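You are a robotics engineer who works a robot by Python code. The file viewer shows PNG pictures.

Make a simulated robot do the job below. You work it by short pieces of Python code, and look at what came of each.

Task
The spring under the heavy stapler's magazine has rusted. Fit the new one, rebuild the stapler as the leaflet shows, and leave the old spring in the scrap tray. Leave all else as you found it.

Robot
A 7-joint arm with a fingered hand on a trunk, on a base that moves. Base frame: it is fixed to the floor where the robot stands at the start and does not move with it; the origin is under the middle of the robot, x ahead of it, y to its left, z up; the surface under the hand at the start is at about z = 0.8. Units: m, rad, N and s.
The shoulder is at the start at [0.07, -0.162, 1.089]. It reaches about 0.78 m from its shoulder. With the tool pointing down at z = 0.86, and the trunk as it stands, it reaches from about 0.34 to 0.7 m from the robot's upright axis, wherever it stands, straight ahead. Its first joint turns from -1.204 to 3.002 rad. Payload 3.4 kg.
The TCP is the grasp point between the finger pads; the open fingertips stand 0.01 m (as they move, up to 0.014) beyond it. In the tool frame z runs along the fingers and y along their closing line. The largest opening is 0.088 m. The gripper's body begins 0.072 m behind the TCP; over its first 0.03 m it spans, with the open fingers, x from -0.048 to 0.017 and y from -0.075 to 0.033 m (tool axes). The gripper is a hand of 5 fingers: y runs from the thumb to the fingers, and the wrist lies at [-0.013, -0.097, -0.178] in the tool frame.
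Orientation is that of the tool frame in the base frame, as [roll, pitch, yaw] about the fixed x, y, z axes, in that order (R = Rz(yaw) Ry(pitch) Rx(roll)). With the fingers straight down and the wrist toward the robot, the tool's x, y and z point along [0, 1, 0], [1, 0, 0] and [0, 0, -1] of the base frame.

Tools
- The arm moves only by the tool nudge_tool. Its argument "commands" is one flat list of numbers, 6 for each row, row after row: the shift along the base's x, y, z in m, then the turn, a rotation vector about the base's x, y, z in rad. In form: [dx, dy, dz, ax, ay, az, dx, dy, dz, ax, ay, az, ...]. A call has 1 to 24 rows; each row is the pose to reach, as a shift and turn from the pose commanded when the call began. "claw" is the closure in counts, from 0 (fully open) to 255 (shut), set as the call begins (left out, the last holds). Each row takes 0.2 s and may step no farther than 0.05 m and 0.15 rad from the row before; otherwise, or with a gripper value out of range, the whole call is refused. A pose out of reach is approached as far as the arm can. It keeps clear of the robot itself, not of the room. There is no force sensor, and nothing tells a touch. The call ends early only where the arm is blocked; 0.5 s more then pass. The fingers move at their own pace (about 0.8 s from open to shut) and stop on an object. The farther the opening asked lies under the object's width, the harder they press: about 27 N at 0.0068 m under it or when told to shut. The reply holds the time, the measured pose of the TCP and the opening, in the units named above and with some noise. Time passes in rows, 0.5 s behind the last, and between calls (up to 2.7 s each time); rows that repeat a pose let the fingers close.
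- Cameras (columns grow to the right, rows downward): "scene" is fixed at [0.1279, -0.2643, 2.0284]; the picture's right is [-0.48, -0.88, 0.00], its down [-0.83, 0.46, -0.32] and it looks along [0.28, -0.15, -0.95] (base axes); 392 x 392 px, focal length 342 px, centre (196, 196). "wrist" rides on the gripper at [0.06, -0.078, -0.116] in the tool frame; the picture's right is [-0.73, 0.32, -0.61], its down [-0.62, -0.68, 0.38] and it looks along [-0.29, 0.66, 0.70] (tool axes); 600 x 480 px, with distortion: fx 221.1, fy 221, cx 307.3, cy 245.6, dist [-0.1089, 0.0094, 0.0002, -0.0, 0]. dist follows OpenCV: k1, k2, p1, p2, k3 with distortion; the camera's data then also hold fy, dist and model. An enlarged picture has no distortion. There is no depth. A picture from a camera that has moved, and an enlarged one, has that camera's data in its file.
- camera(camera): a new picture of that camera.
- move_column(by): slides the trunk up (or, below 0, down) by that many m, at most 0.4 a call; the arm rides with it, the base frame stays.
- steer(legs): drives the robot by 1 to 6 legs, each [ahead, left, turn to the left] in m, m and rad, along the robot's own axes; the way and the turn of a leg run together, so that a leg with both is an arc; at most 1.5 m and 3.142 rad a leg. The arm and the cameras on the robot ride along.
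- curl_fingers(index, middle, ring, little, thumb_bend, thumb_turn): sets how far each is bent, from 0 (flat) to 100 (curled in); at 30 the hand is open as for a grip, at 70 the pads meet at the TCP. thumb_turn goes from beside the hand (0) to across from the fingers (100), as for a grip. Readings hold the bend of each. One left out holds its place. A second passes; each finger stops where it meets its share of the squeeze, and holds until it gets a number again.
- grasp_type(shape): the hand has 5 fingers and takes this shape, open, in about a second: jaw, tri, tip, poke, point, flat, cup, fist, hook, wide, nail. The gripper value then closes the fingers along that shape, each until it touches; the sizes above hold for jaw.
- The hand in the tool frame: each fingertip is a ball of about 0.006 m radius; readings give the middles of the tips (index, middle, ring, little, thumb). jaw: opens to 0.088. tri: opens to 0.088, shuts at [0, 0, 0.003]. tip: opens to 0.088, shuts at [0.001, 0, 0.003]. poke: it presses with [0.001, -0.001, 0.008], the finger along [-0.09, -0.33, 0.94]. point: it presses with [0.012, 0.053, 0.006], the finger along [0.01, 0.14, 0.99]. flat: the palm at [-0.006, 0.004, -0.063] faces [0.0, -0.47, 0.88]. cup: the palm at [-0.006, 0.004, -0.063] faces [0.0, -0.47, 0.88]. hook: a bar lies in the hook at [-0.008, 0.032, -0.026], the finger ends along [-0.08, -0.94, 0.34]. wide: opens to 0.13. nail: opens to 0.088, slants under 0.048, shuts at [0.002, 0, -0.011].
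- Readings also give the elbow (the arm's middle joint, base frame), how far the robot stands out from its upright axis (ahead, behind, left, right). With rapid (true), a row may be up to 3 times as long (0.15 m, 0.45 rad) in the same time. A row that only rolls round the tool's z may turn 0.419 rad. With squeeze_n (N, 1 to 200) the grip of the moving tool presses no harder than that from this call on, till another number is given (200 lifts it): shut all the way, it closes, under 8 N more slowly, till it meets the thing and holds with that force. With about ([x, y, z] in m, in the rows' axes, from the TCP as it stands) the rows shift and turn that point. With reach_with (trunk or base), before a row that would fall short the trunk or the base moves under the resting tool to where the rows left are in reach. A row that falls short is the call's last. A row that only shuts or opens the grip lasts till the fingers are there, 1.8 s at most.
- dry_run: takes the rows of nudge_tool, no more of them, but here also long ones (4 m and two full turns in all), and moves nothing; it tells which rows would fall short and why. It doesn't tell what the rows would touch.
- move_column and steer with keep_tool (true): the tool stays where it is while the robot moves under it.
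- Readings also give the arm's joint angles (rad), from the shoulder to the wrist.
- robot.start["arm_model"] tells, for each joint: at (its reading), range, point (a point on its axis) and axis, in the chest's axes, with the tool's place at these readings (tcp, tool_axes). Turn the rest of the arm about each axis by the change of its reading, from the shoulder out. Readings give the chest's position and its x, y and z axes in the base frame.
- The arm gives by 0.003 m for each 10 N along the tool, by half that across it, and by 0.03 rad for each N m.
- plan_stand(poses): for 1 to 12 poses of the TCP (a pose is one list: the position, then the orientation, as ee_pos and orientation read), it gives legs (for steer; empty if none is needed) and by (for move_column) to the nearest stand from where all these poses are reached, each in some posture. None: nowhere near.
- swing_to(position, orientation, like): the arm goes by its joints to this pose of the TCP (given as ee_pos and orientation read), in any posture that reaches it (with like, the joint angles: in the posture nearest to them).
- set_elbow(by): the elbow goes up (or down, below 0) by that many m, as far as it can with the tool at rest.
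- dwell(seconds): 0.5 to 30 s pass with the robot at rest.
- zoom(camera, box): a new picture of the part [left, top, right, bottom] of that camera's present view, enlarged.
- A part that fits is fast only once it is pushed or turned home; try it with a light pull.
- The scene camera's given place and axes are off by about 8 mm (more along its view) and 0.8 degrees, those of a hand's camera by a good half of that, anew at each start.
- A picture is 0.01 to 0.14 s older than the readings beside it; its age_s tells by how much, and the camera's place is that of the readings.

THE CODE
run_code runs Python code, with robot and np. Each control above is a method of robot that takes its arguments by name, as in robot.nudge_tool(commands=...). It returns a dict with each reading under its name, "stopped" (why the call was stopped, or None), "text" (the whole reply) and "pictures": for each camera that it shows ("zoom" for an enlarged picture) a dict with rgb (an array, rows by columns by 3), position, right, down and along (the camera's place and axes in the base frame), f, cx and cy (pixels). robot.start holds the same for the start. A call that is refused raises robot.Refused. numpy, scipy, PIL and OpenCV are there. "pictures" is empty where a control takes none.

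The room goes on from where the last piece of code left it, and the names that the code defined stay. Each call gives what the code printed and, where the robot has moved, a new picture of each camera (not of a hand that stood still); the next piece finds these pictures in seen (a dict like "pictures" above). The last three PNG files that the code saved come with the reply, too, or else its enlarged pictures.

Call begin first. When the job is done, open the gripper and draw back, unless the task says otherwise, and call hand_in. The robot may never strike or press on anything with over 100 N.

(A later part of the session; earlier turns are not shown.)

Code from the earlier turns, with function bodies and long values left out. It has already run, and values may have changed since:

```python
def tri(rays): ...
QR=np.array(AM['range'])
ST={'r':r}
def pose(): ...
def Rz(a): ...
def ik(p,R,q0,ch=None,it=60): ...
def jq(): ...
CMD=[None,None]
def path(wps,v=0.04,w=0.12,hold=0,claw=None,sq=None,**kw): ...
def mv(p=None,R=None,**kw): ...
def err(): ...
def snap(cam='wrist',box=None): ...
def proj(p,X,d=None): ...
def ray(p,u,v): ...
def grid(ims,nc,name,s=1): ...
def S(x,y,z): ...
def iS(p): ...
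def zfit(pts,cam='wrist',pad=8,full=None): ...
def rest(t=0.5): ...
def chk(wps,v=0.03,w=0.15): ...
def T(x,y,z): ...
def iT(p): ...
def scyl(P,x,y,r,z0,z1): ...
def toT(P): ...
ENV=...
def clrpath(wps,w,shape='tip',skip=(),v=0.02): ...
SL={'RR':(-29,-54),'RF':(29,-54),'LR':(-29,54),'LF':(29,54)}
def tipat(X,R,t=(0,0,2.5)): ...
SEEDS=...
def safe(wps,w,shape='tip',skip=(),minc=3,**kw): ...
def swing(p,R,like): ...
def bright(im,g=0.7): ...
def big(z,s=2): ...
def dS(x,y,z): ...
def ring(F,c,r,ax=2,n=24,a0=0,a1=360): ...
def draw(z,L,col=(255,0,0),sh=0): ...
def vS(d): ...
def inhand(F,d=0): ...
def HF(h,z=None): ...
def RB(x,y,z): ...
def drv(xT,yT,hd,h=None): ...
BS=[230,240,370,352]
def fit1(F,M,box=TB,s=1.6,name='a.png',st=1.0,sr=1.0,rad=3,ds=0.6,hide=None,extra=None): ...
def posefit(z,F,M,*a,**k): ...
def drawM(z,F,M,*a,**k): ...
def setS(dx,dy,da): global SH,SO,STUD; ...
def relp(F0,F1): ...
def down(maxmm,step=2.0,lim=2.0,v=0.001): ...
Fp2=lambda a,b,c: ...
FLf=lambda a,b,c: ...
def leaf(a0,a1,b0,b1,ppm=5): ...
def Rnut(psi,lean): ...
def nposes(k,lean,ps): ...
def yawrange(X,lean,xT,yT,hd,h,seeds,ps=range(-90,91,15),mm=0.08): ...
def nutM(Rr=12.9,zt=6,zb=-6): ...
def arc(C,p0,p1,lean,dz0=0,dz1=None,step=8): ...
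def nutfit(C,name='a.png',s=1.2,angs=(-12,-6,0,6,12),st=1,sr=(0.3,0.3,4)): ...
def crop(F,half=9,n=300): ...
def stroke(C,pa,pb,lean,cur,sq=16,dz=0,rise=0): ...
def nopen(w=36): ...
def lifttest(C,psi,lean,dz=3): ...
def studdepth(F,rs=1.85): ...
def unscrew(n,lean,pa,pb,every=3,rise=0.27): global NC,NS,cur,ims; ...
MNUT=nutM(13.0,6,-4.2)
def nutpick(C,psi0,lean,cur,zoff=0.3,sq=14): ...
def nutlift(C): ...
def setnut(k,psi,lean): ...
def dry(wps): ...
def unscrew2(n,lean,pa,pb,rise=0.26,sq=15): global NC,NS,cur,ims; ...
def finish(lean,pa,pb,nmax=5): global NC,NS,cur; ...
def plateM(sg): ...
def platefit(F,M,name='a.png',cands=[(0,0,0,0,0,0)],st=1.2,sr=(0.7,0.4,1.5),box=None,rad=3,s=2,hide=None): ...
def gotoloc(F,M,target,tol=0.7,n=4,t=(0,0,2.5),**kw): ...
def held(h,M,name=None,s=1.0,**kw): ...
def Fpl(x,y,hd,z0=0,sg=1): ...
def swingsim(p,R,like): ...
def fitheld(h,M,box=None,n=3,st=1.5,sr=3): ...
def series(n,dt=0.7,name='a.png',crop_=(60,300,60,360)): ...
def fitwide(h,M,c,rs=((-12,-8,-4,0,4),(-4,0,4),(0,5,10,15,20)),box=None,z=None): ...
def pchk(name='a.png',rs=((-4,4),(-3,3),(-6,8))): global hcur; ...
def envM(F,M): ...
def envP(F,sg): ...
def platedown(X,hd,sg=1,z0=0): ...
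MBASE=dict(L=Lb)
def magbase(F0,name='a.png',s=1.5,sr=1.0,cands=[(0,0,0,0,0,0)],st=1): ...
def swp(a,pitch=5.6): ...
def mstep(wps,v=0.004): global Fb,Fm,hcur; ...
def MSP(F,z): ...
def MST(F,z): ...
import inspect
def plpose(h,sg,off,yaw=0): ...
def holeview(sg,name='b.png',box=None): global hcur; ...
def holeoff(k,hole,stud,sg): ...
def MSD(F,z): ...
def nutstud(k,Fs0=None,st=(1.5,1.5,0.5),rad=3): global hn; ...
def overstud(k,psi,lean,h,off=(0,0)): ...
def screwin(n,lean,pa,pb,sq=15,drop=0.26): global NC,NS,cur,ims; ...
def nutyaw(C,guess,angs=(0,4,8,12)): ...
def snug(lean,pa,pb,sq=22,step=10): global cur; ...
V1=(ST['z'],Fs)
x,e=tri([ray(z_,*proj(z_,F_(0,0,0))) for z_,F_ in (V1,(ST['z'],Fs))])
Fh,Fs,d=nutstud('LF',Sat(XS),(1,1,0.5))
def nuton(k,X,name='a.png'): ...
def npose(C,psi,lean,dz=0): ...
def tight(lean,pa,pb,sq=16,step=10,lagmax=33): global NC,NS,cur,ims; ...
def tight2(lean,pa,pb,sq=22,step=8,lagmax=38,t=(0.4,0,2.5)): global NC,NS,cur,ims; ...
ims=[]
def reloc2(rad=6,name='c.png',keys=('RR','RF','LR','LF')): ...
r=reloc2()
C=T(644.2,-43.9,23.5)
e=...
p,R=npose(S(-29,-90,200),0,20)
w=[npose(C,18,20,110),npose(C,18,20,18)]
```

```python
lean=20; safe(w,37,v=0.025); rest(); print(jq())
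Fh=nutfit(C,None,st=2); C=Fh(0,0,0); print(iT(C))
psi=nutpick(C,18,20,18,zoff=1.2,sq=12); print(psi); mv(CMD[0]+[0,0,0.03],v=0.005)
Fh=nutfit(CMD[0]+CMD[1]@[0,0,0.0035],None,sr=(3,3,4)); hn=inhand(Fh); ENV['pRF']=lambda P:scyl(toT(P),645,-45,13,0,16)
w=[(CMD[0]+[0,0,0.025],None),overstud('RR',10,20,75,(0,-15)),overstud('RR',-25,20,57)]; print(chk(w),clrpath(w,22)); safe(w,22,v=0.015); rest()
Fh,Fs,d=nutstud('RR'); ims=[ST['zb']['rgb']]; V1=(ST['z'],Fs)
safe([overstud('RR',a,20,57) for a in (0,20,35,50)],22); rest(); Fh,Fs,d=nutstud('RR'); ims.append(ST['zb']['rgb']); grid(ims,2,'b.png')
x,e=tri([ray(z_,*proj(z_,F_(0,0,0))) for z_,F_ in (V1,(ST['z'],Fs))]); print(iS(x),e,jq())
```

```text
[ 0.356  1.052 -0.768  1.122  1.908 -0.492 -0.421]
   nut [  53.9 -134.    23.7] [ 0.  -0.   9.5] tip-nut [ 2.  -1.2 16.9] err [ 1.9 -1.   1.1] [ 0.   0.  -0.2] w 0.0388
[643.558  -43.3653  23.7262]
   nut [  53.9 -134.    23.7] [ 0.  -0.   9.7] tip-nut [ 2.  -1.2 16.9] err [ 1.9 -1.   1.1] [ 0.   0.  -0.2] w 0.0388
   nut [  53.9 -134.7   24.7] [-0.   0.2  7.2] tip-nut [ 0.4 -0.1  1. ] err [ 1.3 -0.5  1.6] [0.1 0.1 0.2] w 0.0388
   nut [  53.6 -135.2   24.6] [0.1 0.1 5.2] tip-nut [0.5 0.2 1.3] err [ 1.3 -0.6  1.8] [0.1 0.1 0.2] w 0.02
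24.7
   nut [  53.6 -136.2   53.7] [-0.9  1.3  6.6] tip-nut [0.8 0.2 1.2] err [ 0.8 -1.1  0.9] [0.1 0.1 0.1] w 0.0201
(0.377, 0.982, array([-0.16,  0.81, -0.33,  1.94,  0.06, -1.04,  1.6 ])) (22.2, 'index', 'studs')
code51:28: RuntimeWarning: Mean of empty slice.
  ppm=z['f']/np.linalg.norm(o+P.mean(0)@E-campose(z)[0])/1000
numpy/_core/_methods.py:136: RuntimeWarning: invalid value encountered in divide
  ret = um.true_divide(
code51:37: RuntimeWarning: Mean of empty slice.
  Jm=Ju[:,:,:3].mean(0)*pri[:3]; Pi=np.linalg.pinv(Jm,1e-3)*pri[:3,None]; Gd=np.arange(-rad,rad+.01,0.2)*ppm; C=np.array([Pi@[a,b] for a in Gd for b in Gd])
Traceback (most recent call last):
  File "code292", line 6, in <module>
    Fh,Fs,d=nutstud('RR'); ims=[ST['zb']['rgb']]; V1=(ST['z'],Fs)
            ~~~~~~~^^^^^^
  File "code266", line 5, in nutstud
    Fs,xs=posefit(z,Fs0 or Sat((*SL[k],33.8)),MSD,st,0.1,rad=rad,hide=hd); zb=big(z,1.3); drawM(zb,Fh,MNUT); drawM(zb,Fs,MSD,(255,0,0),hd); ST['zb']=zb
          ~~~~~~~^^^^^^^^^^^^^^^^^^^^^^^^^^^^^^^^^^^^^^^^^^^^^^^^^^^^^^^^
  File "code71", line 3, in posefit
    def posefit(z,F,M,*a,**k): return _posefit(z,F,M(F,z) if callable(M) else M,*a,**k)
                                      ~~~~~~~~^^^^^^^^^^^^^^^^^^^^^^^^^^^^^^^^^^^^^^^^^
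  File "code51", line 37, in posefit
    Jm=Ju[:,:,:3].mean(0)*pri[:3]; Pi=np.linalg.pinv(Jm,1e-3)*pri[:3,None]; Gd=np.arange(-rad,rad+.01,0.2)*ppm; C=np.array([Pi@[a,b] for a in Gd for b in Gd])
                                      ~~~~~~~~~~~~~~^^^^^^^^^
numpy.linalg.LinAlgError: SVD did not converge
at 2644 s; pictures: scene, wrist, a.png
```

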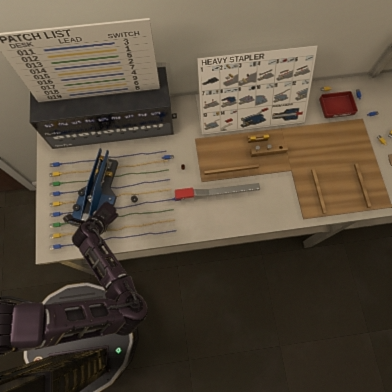

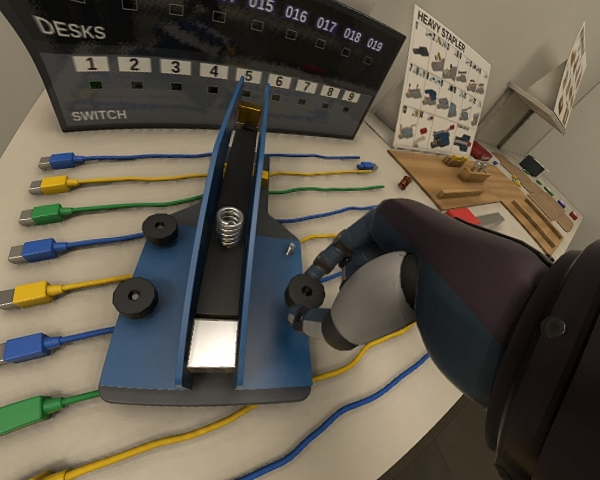

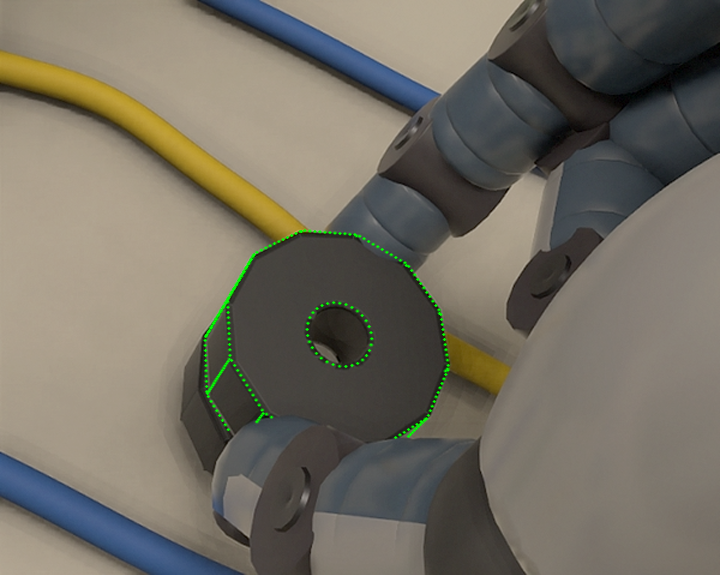

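```python
def beside(k,psi=50):
    a=np.radians(psi-65); off=17*np.array([np.cos(a),np.sin(a)])
    safe([overstud(k,psi,20,49,off)],22,v=0.005,minc=2); rest(); Fh,Fs,d=nutstud(k,st=(2,2,0.3),rad=5); return Fh,Fs,d
safe([overstud('RR',a,20,57) for a in (0,20,35,50)],22); Fh,Fs,d=beside('RR'); grid([ST['zb']['rgb']],1,'a.png'); print(jq(),vS(err()[0]))
```

```text
stud [-28.6 -54.7  33.8] nut [-12.2 -59.   47.6] [-0.8  2.1 31.9] stud-nut [-16.1   4.6  -3.8]
[ 0.522  1.091 -1.058  1.306  2.098 -0.648 -0.819] [2.1 0.2 0.3]
at 2649 s; pictures: scene, wrist, a.png
```

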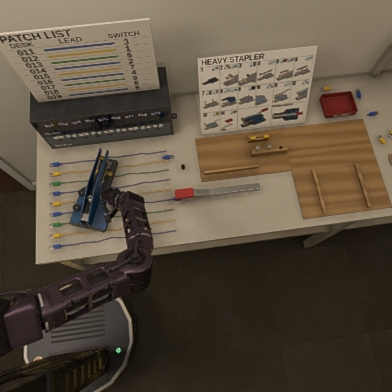

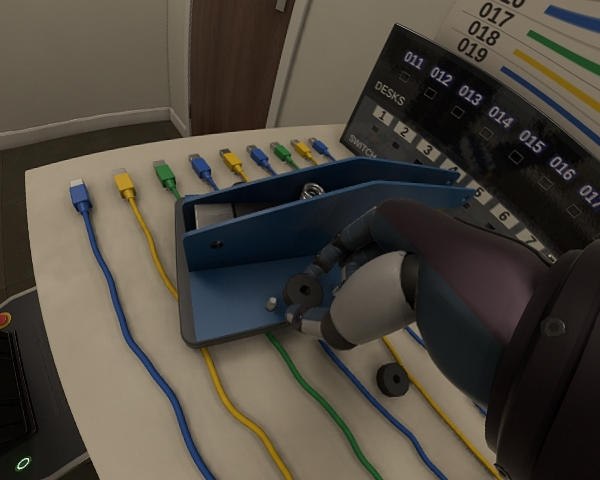

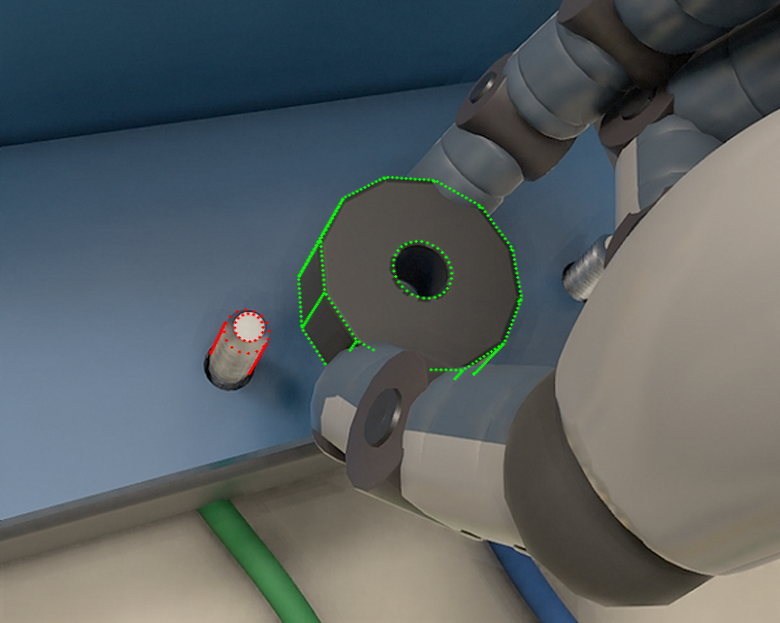

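```python
def nutover(d,Fs):
    global hn
    mv(CMD[0]+dS(d[0],d[1],0),v=0.003); rest(); Fh=fit1(HF(hn,snap()),MNUT,box=BS,s=1.3,name=None,st=0.5,sr=1.5,rad=1); hn=inhand(Fh); e=vS(Fs(0,0,0)-Fh(0,0,-10)); print('rest',e); ims=[ST['zb']['rgb']]
    if np.hypot(*e[:2])>0.8: mv(CMD[0]+dS(e[0]*0.5,e[1]*0.5,0),v=0.001)
    mv(CMD[0]+dS(0,0,e[2]+1),v=0.002); g=down(12,step=2,lim=2.0)
    Fh=fit1(HF(hn,snap()),MNUT,box=BS,s=1.3,name=None,st=0.7,sr=2,rad=1.5); print(relp(S,Fh),ST['fit'],iS(CMD[0]+CMD[1]@[0.0009,0,0.0025]),vS(err()[0])); ims.append(ST['zb']['rgb']); grid(ims,2,'a.png'); return Fh
Fh=nutover(d,Fs)
```

```text
rest [-1.  -1.8 -4.9]
   down 2 lag 0.4 (start 0.2 ) z 47.4
   down 4 lag 0.8 (start 0.2 ) z 45.8
   down 6 lag 2.3 (start 0.2 ) z 45.3
(array([-29.4, -53. ,  40.6]), array([-0.5,  0.3, 31.6])) [ 0.1  0.7 -0.  -0.6 -1.9  0.2] [-29.8945 -54.2135  40.9542] [1.  1.3 2.7]
at 2655 s; pictures: scene, wrist, a.png
```

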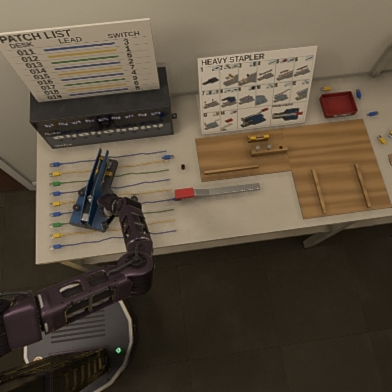

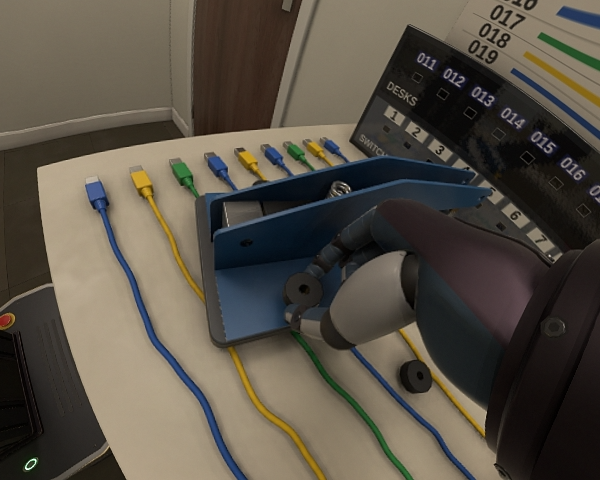

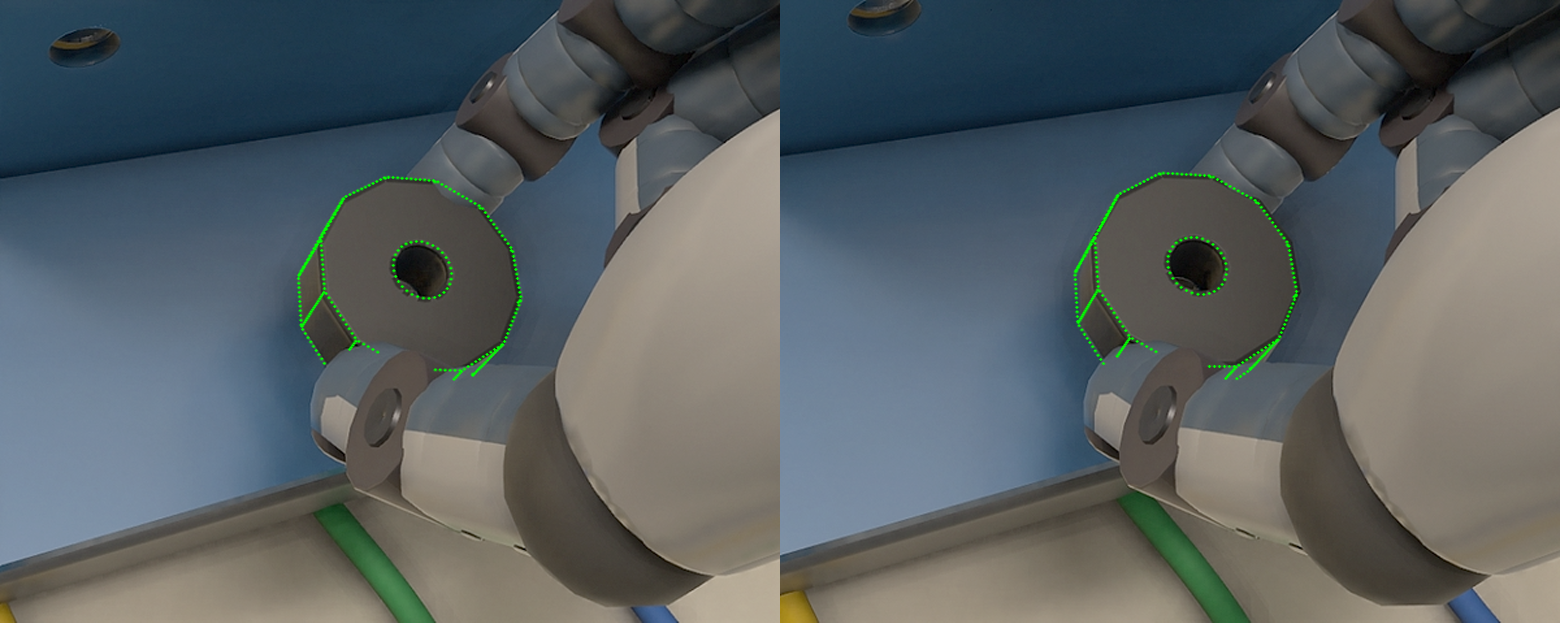

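```python
mv(CMD[0]+dS(0,0,1.2),v=0.001); mv(CMD[0]+dS(0.7,-1.3,0),v=0.0007); rest(); print(vS(err()[0])); g=down(8,step=2,lim=2.0)
Fh=fit1(HF(hn,snap()),MNUT,box=BS,s=1.3,name='a.png',st=0.7,sr=2,rad=1.5); print(relp(S,Fh),ST['fit'],iS(CMD[0]+CMD[1]@[0.0009,0,0.0025]),vS(err()[0]))
```

```text
[-0.9  0.2  2.8]
   down 2 lag 2.9 (start 2.5 ) z 45.1
   down 4 lag 4.5 (start 2.5 ) z 44.7
   down 6 lag 5.9 (start 2.5 ) z 44.1
(array([-29.3, -53.4,  40.2]), array([ 1.6, -0.7, 30.8])) [ 0.3  1.1  0.5  1.1 -3.3 -0.7] [-29.1945 -55.5135  36.1542] [1.7 0.8 6.1]
at 2658 s; pictures: scene, wrist, a.png
```

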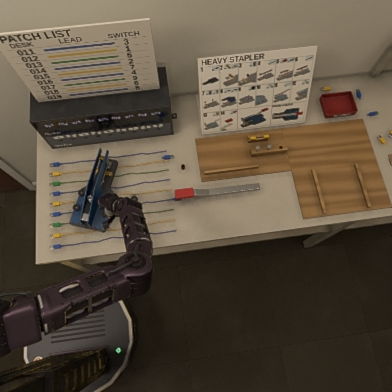

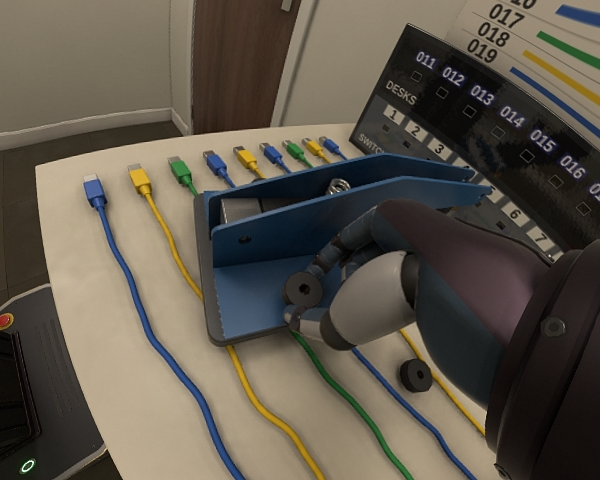

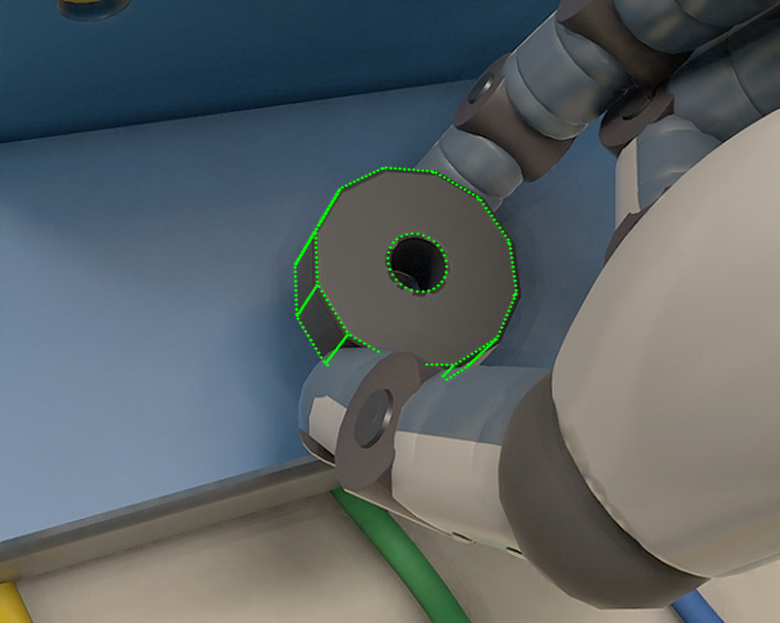

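```python
mv(CMD[0]+dS(0,0,5.5),v=0.002); rest(); print(vS(err()[0]))
z=snap('wrist',[275,265,335,313]); ST['z']=z; Fh,x=posefit(z,HF(hn,z),MNUT,0.7,2,rad=1.5); print(relp(S,Fh),x.round(1)); zb=big(z,1.6); im=bright(zb['rgb']).copy(); zb['rgb']=im.copy()
draw(zb,ring(Fh,(0,0,-9.5),3.3)+ring(S,(-28.6,-54.7,33.8),1.9)); grid([im,zb['rgb']],2,'a.png')
```

```text
[-0.   0.2  1.4]
(array([-29.5, -53.5,  40.3]), array([ 1.9,  0.4, 32.4])) [-0.2 -0.1  1.1  1.6 -2.5  0.9]
at 2660 s; pictures: scene, wrist, a.png
```

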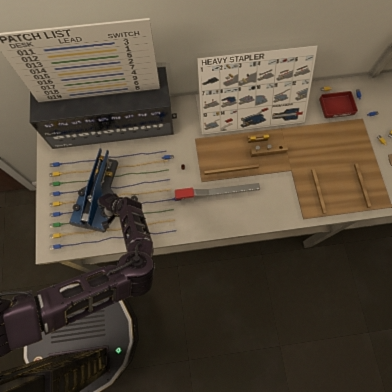

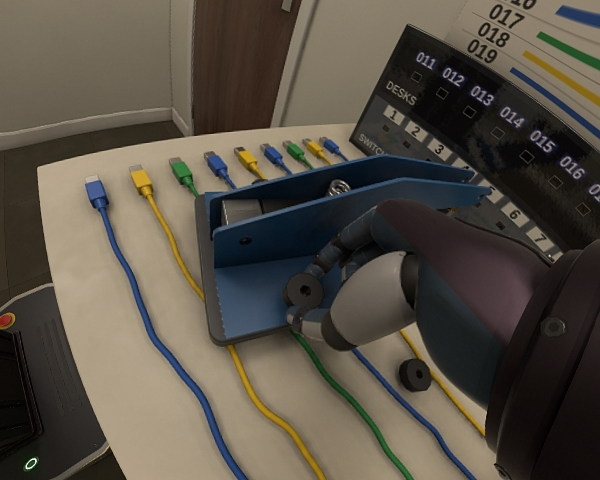

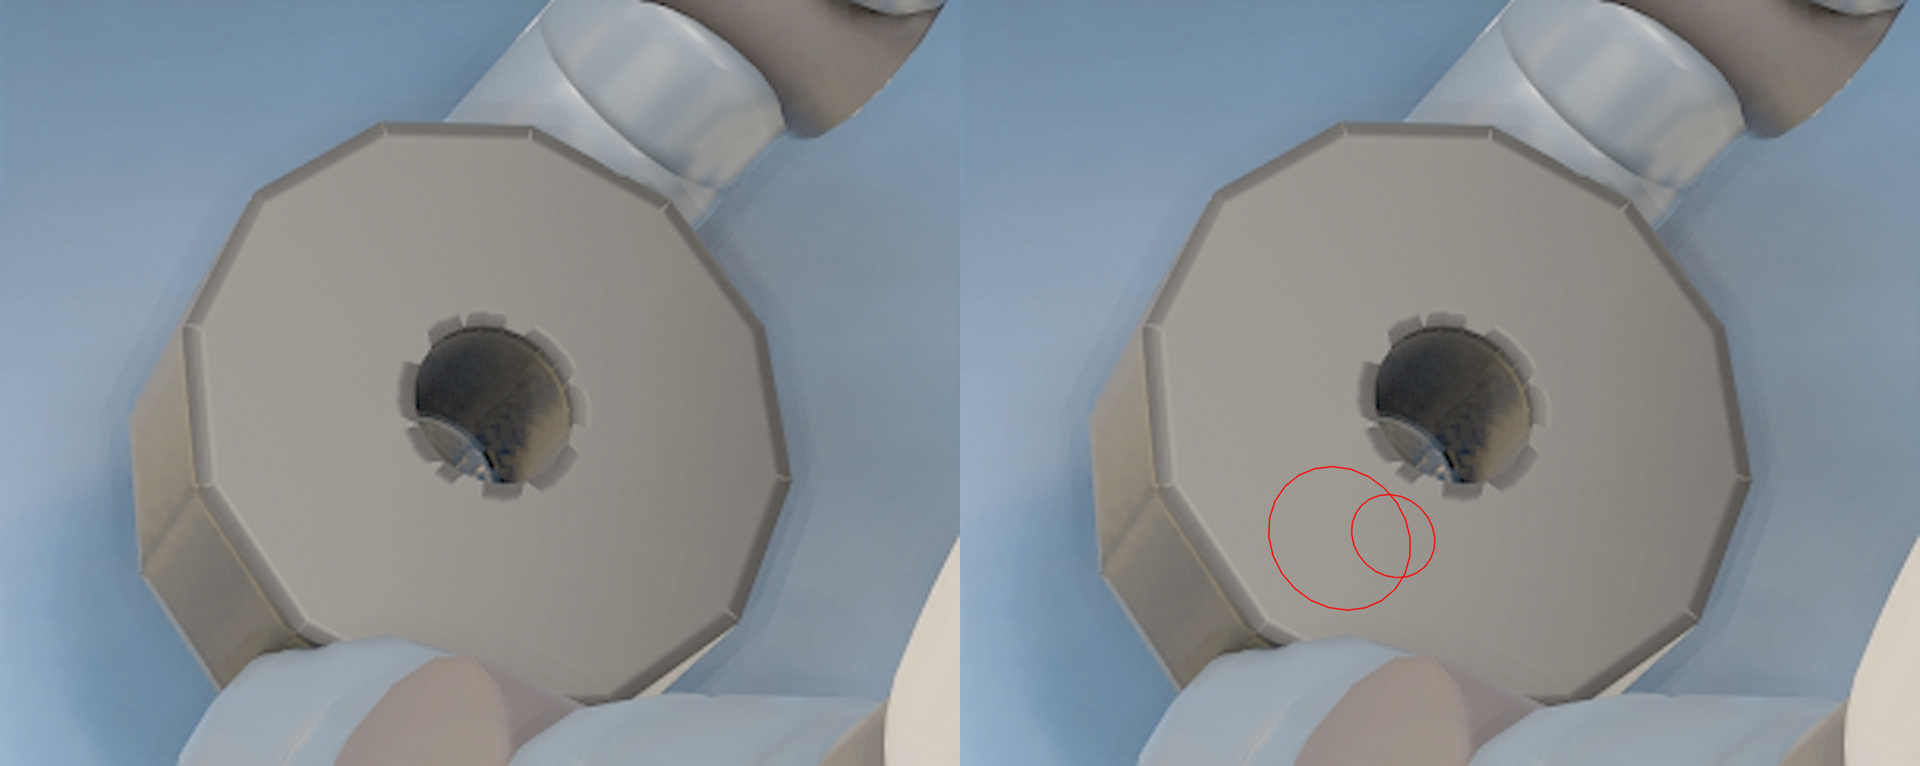

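```python
hn=inhand(Fh); p0=CMD[0]+dS(-0.3,1.5,-1.0); mv(p0,v=0.0007); print(vS(err()[0]))
for a in range(0,360,60):
    mv(p0+dS(1.2*np.cos(np.radians(a)),1.2*np.sin(np.radians(a)),0),v=0.0008); Fh=fit1(HF(hn,snap()),MNUT,box=BS,s=1.3,name=None,st=0.7,sr=2,rad=1.5); e=vS(err()[0]); print(a,relp(S,Fh),e)
    if relp(S,Fh)[0][2]<39: break
grid([ST['zb']['rgb']],1,'a.png')
```

```text
[ 0.2 -0.7  2.2]
0 (array([-29.7, -52.9,  42.8]), array([ 2.2, -0.1, 32.2])) [-1.  -0.5  2. ]
60 (array([-28.3, -52.7,  37.4]), array([ 1.2, -0.2, 32.8])) [-0.6  0.5  0. ]
at 2662 s; pictures: scene, wrist, a.png
```

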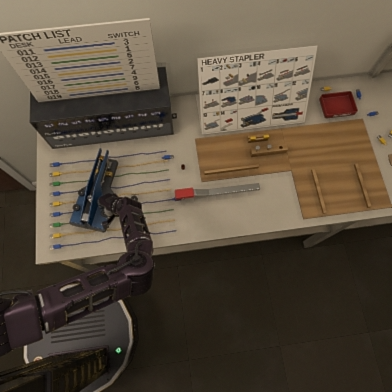

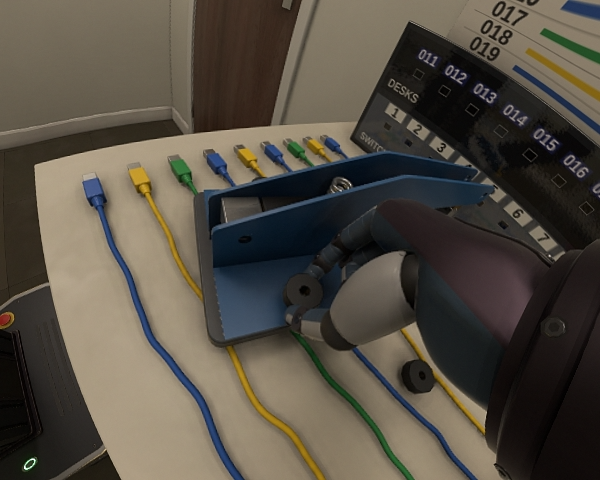

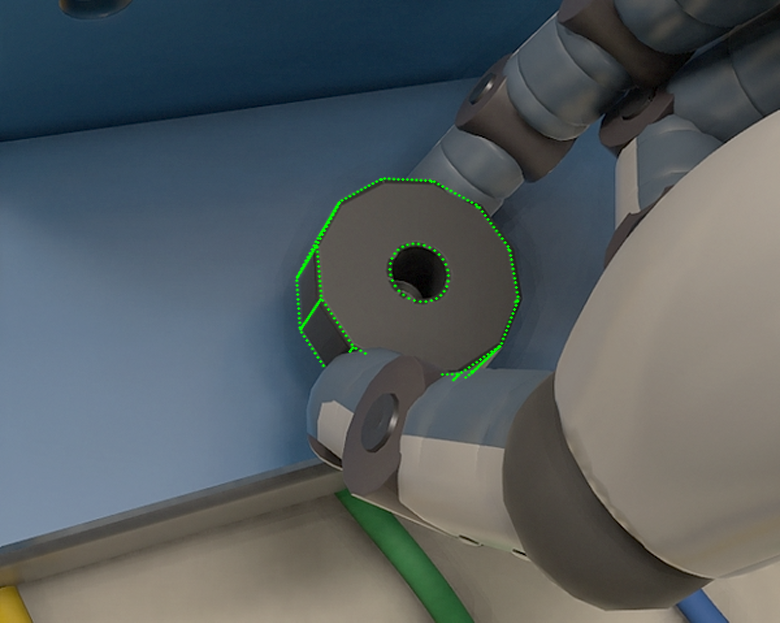

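```python
hn=inhand(Fh); g=down(8,step=2,lim=1.6); Fh=fit1(HF(hn,snap()),MNUT,box=BS,s=1.3,name='b.png',st=0.7,sr=2,rad=1.5); c=iS(CMD[0]+CMD[1]@[0.0009,0,0.0025]); print(relp(S,Fh),c,vS(err()[0]))
if c[2]<36.5:
    PSK=[0,0,0]; NC=S(-29,-53.4,max(c[2],34.2)); mv(npose(NC,50,lean)[0],v=0.001); path(arc(NC,50,-48,lean,0,-0.2),w=0.12); cur=-48; NS=1
    Fh=nutfit(NC,None); ims=[crop(Fh,22,300)]; nopen(37); Fh=nutfit(NC,None); ims.append(crop(Fh,22,300)); print(studdepth(Fh),jq())
    grid(ims,4,'a.png')
```

```text
down 2 lag 0.2 (start -0.1 ) z 40.9
   down 4 lag -0.5 (start -0.1 ) z 38.2
   down 6 lag 1.0 (start -0.1 ) z 37.7
   down 8 lag 2.5 (start -0.1 ) z 37.1
(array([-25.9, -53.3,  31.7]), array([ 1.4,  0.7, 32.5])) [-28.8945 -52.9743  32.6542] [-0.2  0.2  2.9]
   nut [-29.5 -54.1  33.9] [ 0.  -0.  -6.2] tip-nut [-1.3 -0.1  0.1] err [-0.8 -0.8  1.5] [0.2 0.1 0.3] w 0.0203
   nut [-29.9 -53.5  34.5] [-0.1  0.  -6.3] tip-nut [-1.2  0.4 -1.2] err [-0.2  1.2  0.2] [0.2 0.1 0.2] w 0.0359
(6.6, -3.4) [-0.117  0.532 -0.278  1.864 -0.201 -1.3    1.778]
at 2672 s; pictures: scene, wrist, b.png, a.png
```

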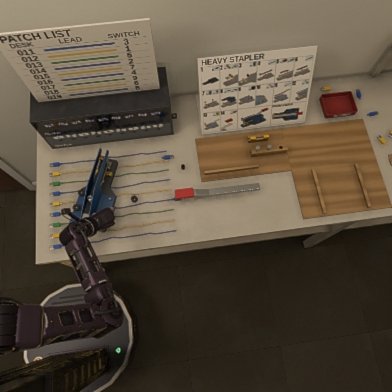

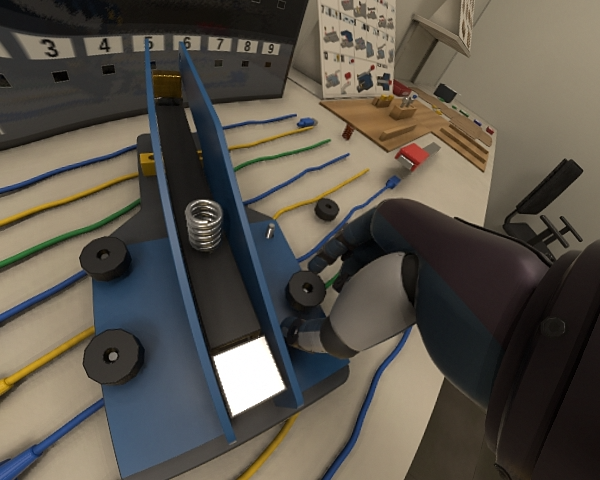

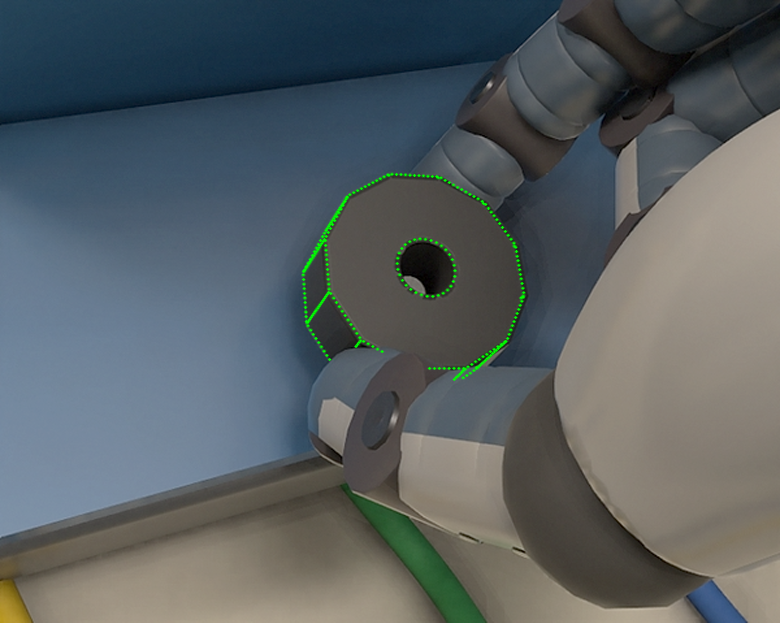

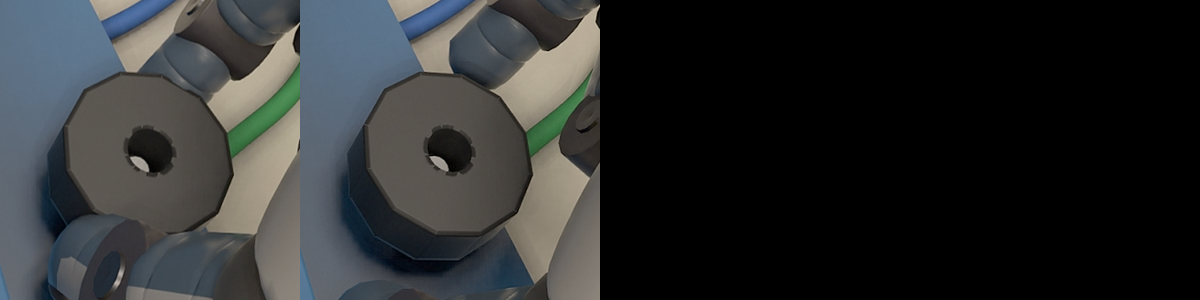

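```python
def screwin(n,lean,pa,pb,sq=15,drop=0.26):
    global NC,NS,cur,ims
    for i in range(n):
        stroke(NC,pa,pb,lean,cur,sq=sq,rise=-drop); cur=pb; NC=NC-[0,0,drop/1000]; NS+=1; e=vS(err()[0]); wd=ST['r']['grip_width']
        nopen(37); print(NS,e,wd,end=' '); Fh=nutfit(NC-[0,0,0.0003],None); ims.append(crop(Fh,14,250)); print('      depth',studdepth(Fh),jq().round(1))
        if np.min(np.r_[jq()-QR[:,0],QR[:,1]-jq()])<0.05: print('joint end'); break
NC=S(-28.7,-53.6,34.6); ims=[]; screwin(13,lean,53,-48); grid(ims,7,'a.png')
```

```text
2 [-1.6 -2.   0. ] 0.0172    nut [-28.7 -53.2  34.7] [ -0.1  -0.  -11.6] tip-nut [-1.3  0.1 -0.1] err [-1.8 -0.7  1. ] [-0.  -0.2 -0. ] w 0.0377
      depth (6.3, -3.4) [-0.2  0.2  0.   1.9 -0.3 -1.2  1.4]
3 [-0.2 -2.   0.4] 0.0177    nut [-28.9 -52.9  34. ] [-0.  -0.  10.9] tip-nut [-0.1  0.8 -0.5] err [0.5 0.7 1.3] [ 0.  -0.1  0.1] w 0.0374
      depth (6.0, -3.4) [-0.2  0.3 -0.1  1.9 -0.3 -1.2  1.5]
4 [-0.9 -0.1 -0.4] 0.0182    nut [-29.1 -53.   33.9] [0.  0.  7.7] tip-nut [-0.3  0.2 -1.3] err [-0.7  0.4 -0.6] [ 0.  -0.2  0.1] w 0.0375
      depth (5.9, -3.4) [-0.1  0.4 -0.1  1.9 -0.3 -1.3  1.6]
5 [-1.9 -1.2  0.3] 0.0187    nut [-30.  -52.8  34. ] [0.  0.  1.7] tip-nut [-0.1  0.1 -1. ] err [-0.4 -0.4 -0. ] [-0.1 -0.1 -0.1] w 0.0369
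      depth (5.6, -3.4) [-0.1  0.5 -0.2  1.9 -0.2 -1.3  1.7]
6 [-1.3 -2.4 -0.7] 0.0161    nut [-29.6 -52.6  32.2] [-0.  -0.   5.7] tip-nut [-0.5  0.6 -0.6] err [-0.9  1.7 -1.1] [0.2 0.2 0.1] w 0.0349
      depth (5.2, -3.4) [-0.2  0.2  0.   1.9 -0.3 -1.2  1.4]
7 [-1.9 -1.6  0.8] 0.0197    nut [-29.1 -53.9  32.7] [ 0.   0.1 -2.1] tip-nut [-0.8  0.2 -0.1] err [0.  0.5 0. ] [-0.1 -0.2 -0. ] w 0.0381
      depth (5.0, -3.4) [-0.2  0.3 -0.1  1.9 -0.3 -1.2  1.5]
8 [-0.5 -0.5  0.8] 0.0202    nut [-30.  -53.1  32.8] [ 0.  -0.  -1.7] tip-nut [ 0.3  0.3 -1.2] err [ 0.5  0.2 -1.6] [ 0.2 -0.1 -0.2] w 0.0371
      depth (4.8, -3.4) [-0.1  0.4 -0.2  1.9 -0.3 -1.3  1.6]
9 [-3.7 -3.9 -0.7] 0.0178    nut [-30.5 -53.2  32.8] [ -0.1   0.  -12.7] tip-nut [-0.5  0.2 -1.5] err [-1.2  1.7 -0.3] [0.  0.2 0.2] w 0.0372
      depth (5.4, -3.9) [-0.1  0.5 -0.2  1.9 -0.2 -1.3  1.7]
10 [-0.5  0.4 -0.8] 0.0184    nut [-30.2 -53.2  31.7] [-0.   0.  -0.3] tip-nut [-0.   0.1 -1.4] err [-0.2  0.8 -0.5] [ 0.2 -0.2  0.1] w 0.0367
      depth (4.2, -3.4) [-0.2  0.2  0.   1.8 -0.3 -1.2  1.4]
11 [-1.1  0.1 -1.3] 0.0169    nut [-30.4 -52.6  31.6] [-0.1 -0.  -9.4] tip-nut [-0.3  0.1 -1.7] err [-0.6 -0.3 -1.2] [ 0.3  0.  -0.1] w 0.0372
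      depth (3.9, -3.4) [-0.2  0.3 -0.1  1.8 -0.3 -1.2  1.5]
12 [-0.8 -2.5 -0.3] 0.0162    nut [-30.1 -53.3  31.5] [-0.   0.   8.1] tip-nut [ 0.   0.3 -1.3] err [ 0.5  0.6 -0.8] [-0.1 -0.1 -0.1] w 0.037
      depth (3.6, -3.4) [-0.1  0.4 -0.2  1.8 -0.3 -1.3  1.7]
13 [-2.5 -1.2 -0.9] 0.0194    nut [-29.7 -52.2  30.2] [ 0.  -0.   1.5] tip-nut [-0.4  0.4 -1.2] err [ 0.1 -0.2  0.4] [ 0.  -0.2 -0.2] w 0.0375
      depth (3.3, -3.3) [-0.1  0.5 -0.3  1.8 -0.2 -1.3  1.8]
14 [-0.6 -0.7  0.4] 0.0193    nut [-29.8 -52.1  30.5] [  0.1  -0.  -12.7] tip-nut [ 0.3  0.6 -1.4] err [ 0.   0.7 -0.3] [ 0.2 -0.2  0.3] w 0.0378
      depth (4.1, -3.9) [-0.1  0.5 -0.3  1.8 -0.2 -1.3  1.8]
at 2798 s; pictures: scene, wrist, a.png
```

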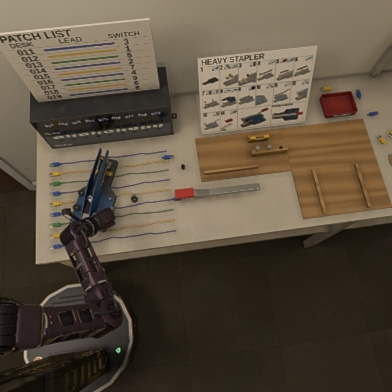

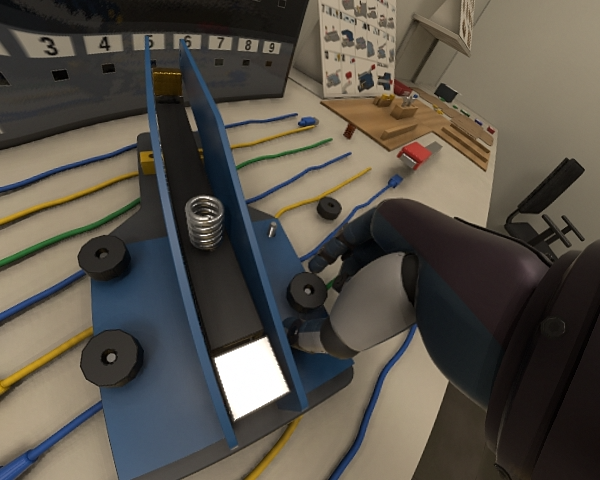

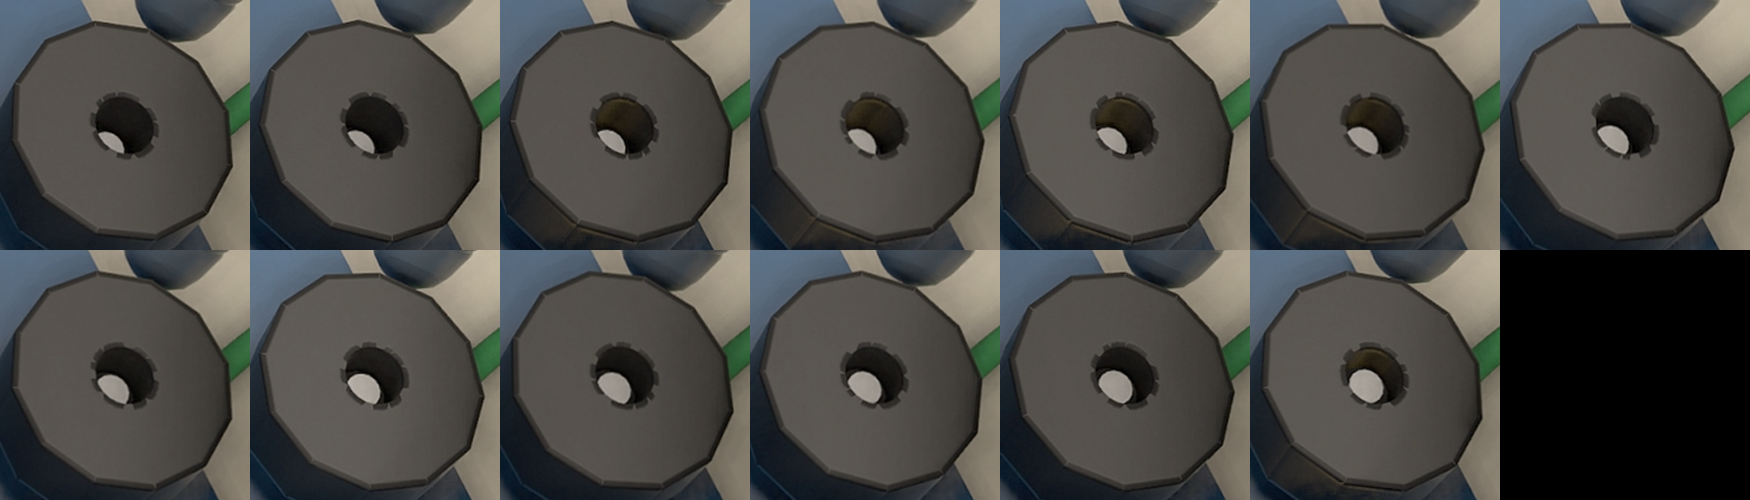

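```python
ims=[]; NC=NC+dS(-0.3,0.3,0.3)
for i in range(7):
    if tight2(lean,50 if i<2 else 35,-48,sq=18 if i<2 else 22,lagmax=36 if i<2 else 39)<3: break
Fh=nutfit(NC,None); print(studdepth(Fh)); grid(ims[1::2],4,'a.png')
```

```text
!! time_s: 2810.1
ee_pos: [0.5715, -0.1644, 0.8318]
orientation: [3.138, -0.358, 0.621]
grip_width: 0.0163
shape: tip
bend: [61.0, 100.0, 100.0, 100.0, 60.0, 100.0]
fingertips: [[-0.0003, 0.0145, 0.0038], [-0.0069, -0.0018, -0.0498], [-0.0212, -0.0047, -0.0548], [-0.0309, -0.0044, -0.0589], [0.0009, -0.0157, 0.0019]]
joint angles: [1.34, 0.977, -2.553, 1.81, 2.868, 0.829, -0.209]
elbow: [0.3719, -0.209, 1.2283]
out of reach, approached as far as the arm can: row 1 (row 1: joint 3, 5 at its end (1 is at the shoulder); short by 0.001 m and 0.052 rad)
joints allow a turn about the tool's z of: [0.0, -5.76]
trunk travel left (down, up): [-0.782, 0.158]
robot x, y, heading: [0.2977, 0.2626, -0.387]
stands out: [0.448, 0.261, 0.261, 0.488]
chest position: [0.294, 0.2586, 1.2944]
chest axes: [[0.9286, -0.371, -0.0009], [0.371, 0.9286, 0.0022], [0.0, -0.0023, 1.0]]
!! time_s: 2810.6
ee_pos: [0.5729, -0.1643, 0.8318]
orientation: [3.125, -0.376, 0.591]
grip_width: 0.0163
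shape: tip
bend: [61.0, 100.0, 100.0, 100.0, 60.0, 100.0]
fingertips: [[-0.0003, 0.0145, 0.0038], [-0.0069, -0.0018, -0.0498], [-0.0212, -0.0047, -0.0548], [-0.0309, -0.0044, -0.0589], [0.0009, -0.0157, 0.0019]]
joint angles: [1.323, 0.965, -2.553, 1.808, 2.859, 0.874, -0.161]
elbow: [0.372, -0.2082, 1.2265]
out of reach, approached as far as the arm can: row 2 (row 2: joint 3, 5 at its end (1 is at the shoulder); short by 0.003 m and 0.122 rad)
joints allow a turn about the tool's z of: [0.0, -5.76]
trunk travel left (down, up): [-0.782, 0.158]
robot x, y, heading: [0.2977, 0.2626, -0.387]
stands out: [0.446, 0.261, 0.261, 0.485]
chest position: [0.293, 0.2598, 1.296]
chest axes: [[0.9287, -0.3709, -0.0009], [0.3709, 0.9287, 0.0019], [0.0002, -0.0021, 1.0]]
!! time_s: 2811.0
ee_pos: [0.5713, -0.1645, 0.832]
orientation: [3.123, -0.387, 0.559]
grip_width: 0.0163
shape: tip
bend: [61.0, 100.0, 100.0, 100.0, 60.0, 100.0]
fingertips: [[-0.0003, 0.0145, 0.0038], [-0.0069, -0.0018, -0.0498], [-0.0212, -0.0047, -0.0548], [-0.0309, -0.0044, -0.0589], [0.0019, -0.0163, 0.0023]]
joint angles: [1.309, 0.969, -2.541, 1.81, 2.862, 0.892, -0.141]
elbow: [0.3704, -0.2064, 1.2245]
out of reach, approached as far as the arm can: row 1 (row 1: joint 3, 5 at its end (1 is at the shoulder); short by 0.003 m and 0.052 rad)
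joints allow a turn about the tool's z of: [0.0, -5.76]
trunk travel left (down, up): [-0.782, 0.158]
robot x, y, heading: [0.2977, 0.2626, -0.387]
stands out: [0.445, 0.261, 0.261, 0.485]
chest position: [0.2945, 0.2598, 1.2963]
chest axes: [[0.9287, -0.3707, -0.001], [0.3707, 0.9287, 0.0012], [0.0005, -0.0015, 1.0]]
!! time_s: 2811.3
ee_pos: [0.5711, -0.1644, 0.8319]
orientation: [3.118, -0.393, 0.558]
grip_width: 0.0163
shape: tip
bend: [61.0, 100.0, 100.0, 100.0, 60.0, 100.0]
fingertips: [[-0.0003, 0.0145, 0.0038], [-0.0069, -0.0018, -0.0498], [-0.0212, -0.0047, -0.0548], [-0.0309, -0.0044, -0.0589], [0.0019, -0.0163, 0.0023]]
joint angles: [1.302, 0.97, -2.538, 1.812, 2.855, 0.901, -0.136]
elbow: [0.3685, -0.2072, 1.2226]
out of reach, approached as far as the arm can: row 1 (row 1: joint 3, 5 at its end (1 is at the shoulder); short by 0.001 m and 0.087 rad)
joints allow a turn about the tool's z of: [0.0, -5.76]
trunk travel left (down, up): [-0.782, 0.158]
robot x, y, heading: [0.2977, 0.2626, -0.387]
stands out: [0.445, 0.261, 0.261, 0.485]
chest position: [0.2945, 0.2596, 1.2962]
chest axes: [[0.9287, -0.3708, -0.001], [0.3708, 0.9287, 0.0014], [0.0004, -0.0017, 1.0]]
!! time_s: 2811.5
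ee_pos: [0.5709, -0.1644, 0.8321]
orientation: [3.12, -0.392, 0.553]
grip_width: 0.0165
shape: tip
bend: [61.0, 100.0, 100.0, 100.0, 60.0, 100.0]
fingertips: [[-0.0003, 0.0145, 0.0038], [-0.0069, -0.0018, -0.0498], [-0.0212, -0.0047, -0.0548], [-0.0309, -0.0044, -0.0589], [0.0019, -0.0163, 0.0023]]
joint angles: [1.304, 0.972, -2.538, 1.813, 2.859, 0.901, -0.136]
elbow: [0.3675, -0.2082, 1.2235]
out of reach, approached as far as the arm can: row 1 (row 1: joint 3, 5 at its end (1 is at the shoulder); short by 0.001 m and 0.087 rad)
joints allow a turn about the tool's z of: [0.0, -5.76]
trunk travel left (down, up): [-0.782, 0.158]
robot x, y, heading: [0.2977, 0.2626, -0.387]
stands out: [0.444, 0.261, 0.261, 0.486]
chest position: [0.2948, 0.2595, 1.2962]
chest axes: [[0.9287, -0.3709, -0.0012], [0.3709, 0.9287, 0.0014], [0.0006, -0.0018, 1.0]]
stroke 15 hand -98 off [-0.1  0.4  0.9] [0.  0.  0.2] nut [0, -10, -15, -20, -32, -38, -47, -53, -60, -61, -65, -66, -68, -66] net -64.9 yaw mod 30 12.5 at [-29.  -53.3  30.8] [(0, 0, 17), (0, 0, 17), (0, 0, 17), (0, 0, 16), (0, 0, 16), (0, 0, 16), (0, -1, 16), (0, 0, 17), (0, 1, 16), (0, 1, 16), (0, 2, 16), (0, 2, 16), (0, 2, 16)]
!! time_s: 2813.2
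ee_pos: [0.5667, -0.1643, 0.8318]
orientation: [3.128, -0.393, 0.543]
grip_width: 0.0355
shape: tip
bend: [53.0, 93.0, 95.0, 97.0, 53.0, 100.0]
fingertips: [[-0.0002, 0.0242, 0.0047], [-0.0069, -0.0035, -0.041], [-0.0201, -0.0068, -0.0468], [-0.031, -0.0064, -0.052], [0.0013, -0.0251, 0.0028]]
joint angles: [1.307, 0.976, -2.539, 1.819, 2.869, 0.899, -0.138]
elbow: [0.3669, -0.2099, 1.2239]
out of reach, approached as far as the arm can: row 1 (row 1: joint 3, 5 at its end (1 is at the shoulder); short by 0.001 m and 0.14 rad)
joints allow a turn about the tool's z of: [0.0, -5.76]
trunk travel left (down, up): [-0.782, 0.158]
robot x, y, heading: [0.2977, 0.2626, -0.387]
stands out: [0.446, 0.261, 0.261, 0.487]
chest position: [0.2933, 0.2591, 1.2973]
chest axes: [[0.9287, -0.3709, -0.0002], [0.3709, 0.9287, 0.0017], [-0.0004, -0.0017, 1.0]]
stroke 16 hand -8 off [3.4 4.2 1.4] [ 0.  0. -0.] nut [0, 1] net 5.9 yaw mod 30 -11.8 at [-29.9 -51.   31.2] [(5, -2, 0)]
   nut [-30.1 -51.   31.3] [ -0.    0.1 -11.8] tip-nut [ 0.6 -3.4 -2.7] err [-0.2 -1.3 -2.1] [-0.1 -0.1  0. ] w 0.0369
(3.8, -2.2)
at 2819 s; pictures: scene, wrist, a.png
```

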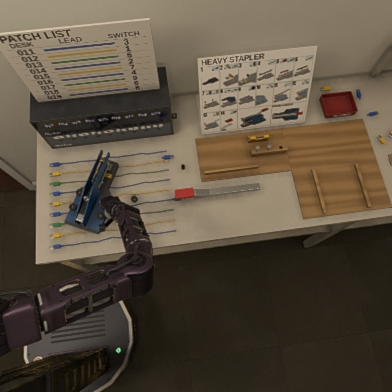

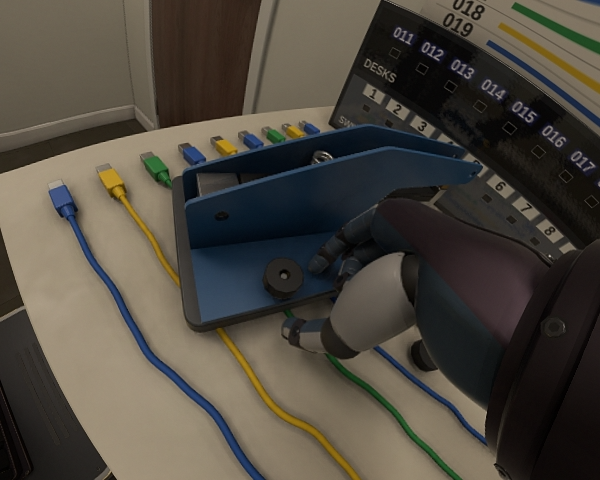

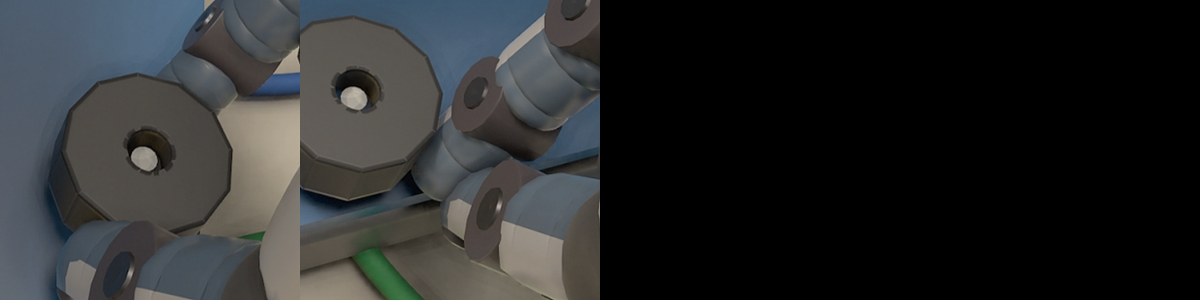

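```python
print(jq()); mv(CMD[0]+dS(0,-5,30),v=0.006); R=Rnut(10,5); safe([(tipat(S(-10,-90,120),CMD[1]),None),(tipat(S(10,-60,200),R),R)],37,v=0.025); rest(); print(jq())
z=zfit([S(x,y,16) for x in (-100,190) for y in (-75,90)],pad=0); ST['z']=z; zb=big(z,2); drawM(zb,S,MBASE,(255,0,0)); grid([zb['rgb']],1,'a.png')
```

```text
[ 0.482  1.114 -1.161  1.391  2.11  -0.41  -0.717]
[ 0.77   1.365 -1.122  2.065  0.721 -0.92   1.141]
at 2823 s; pictures: scene, wrist, a.png
```

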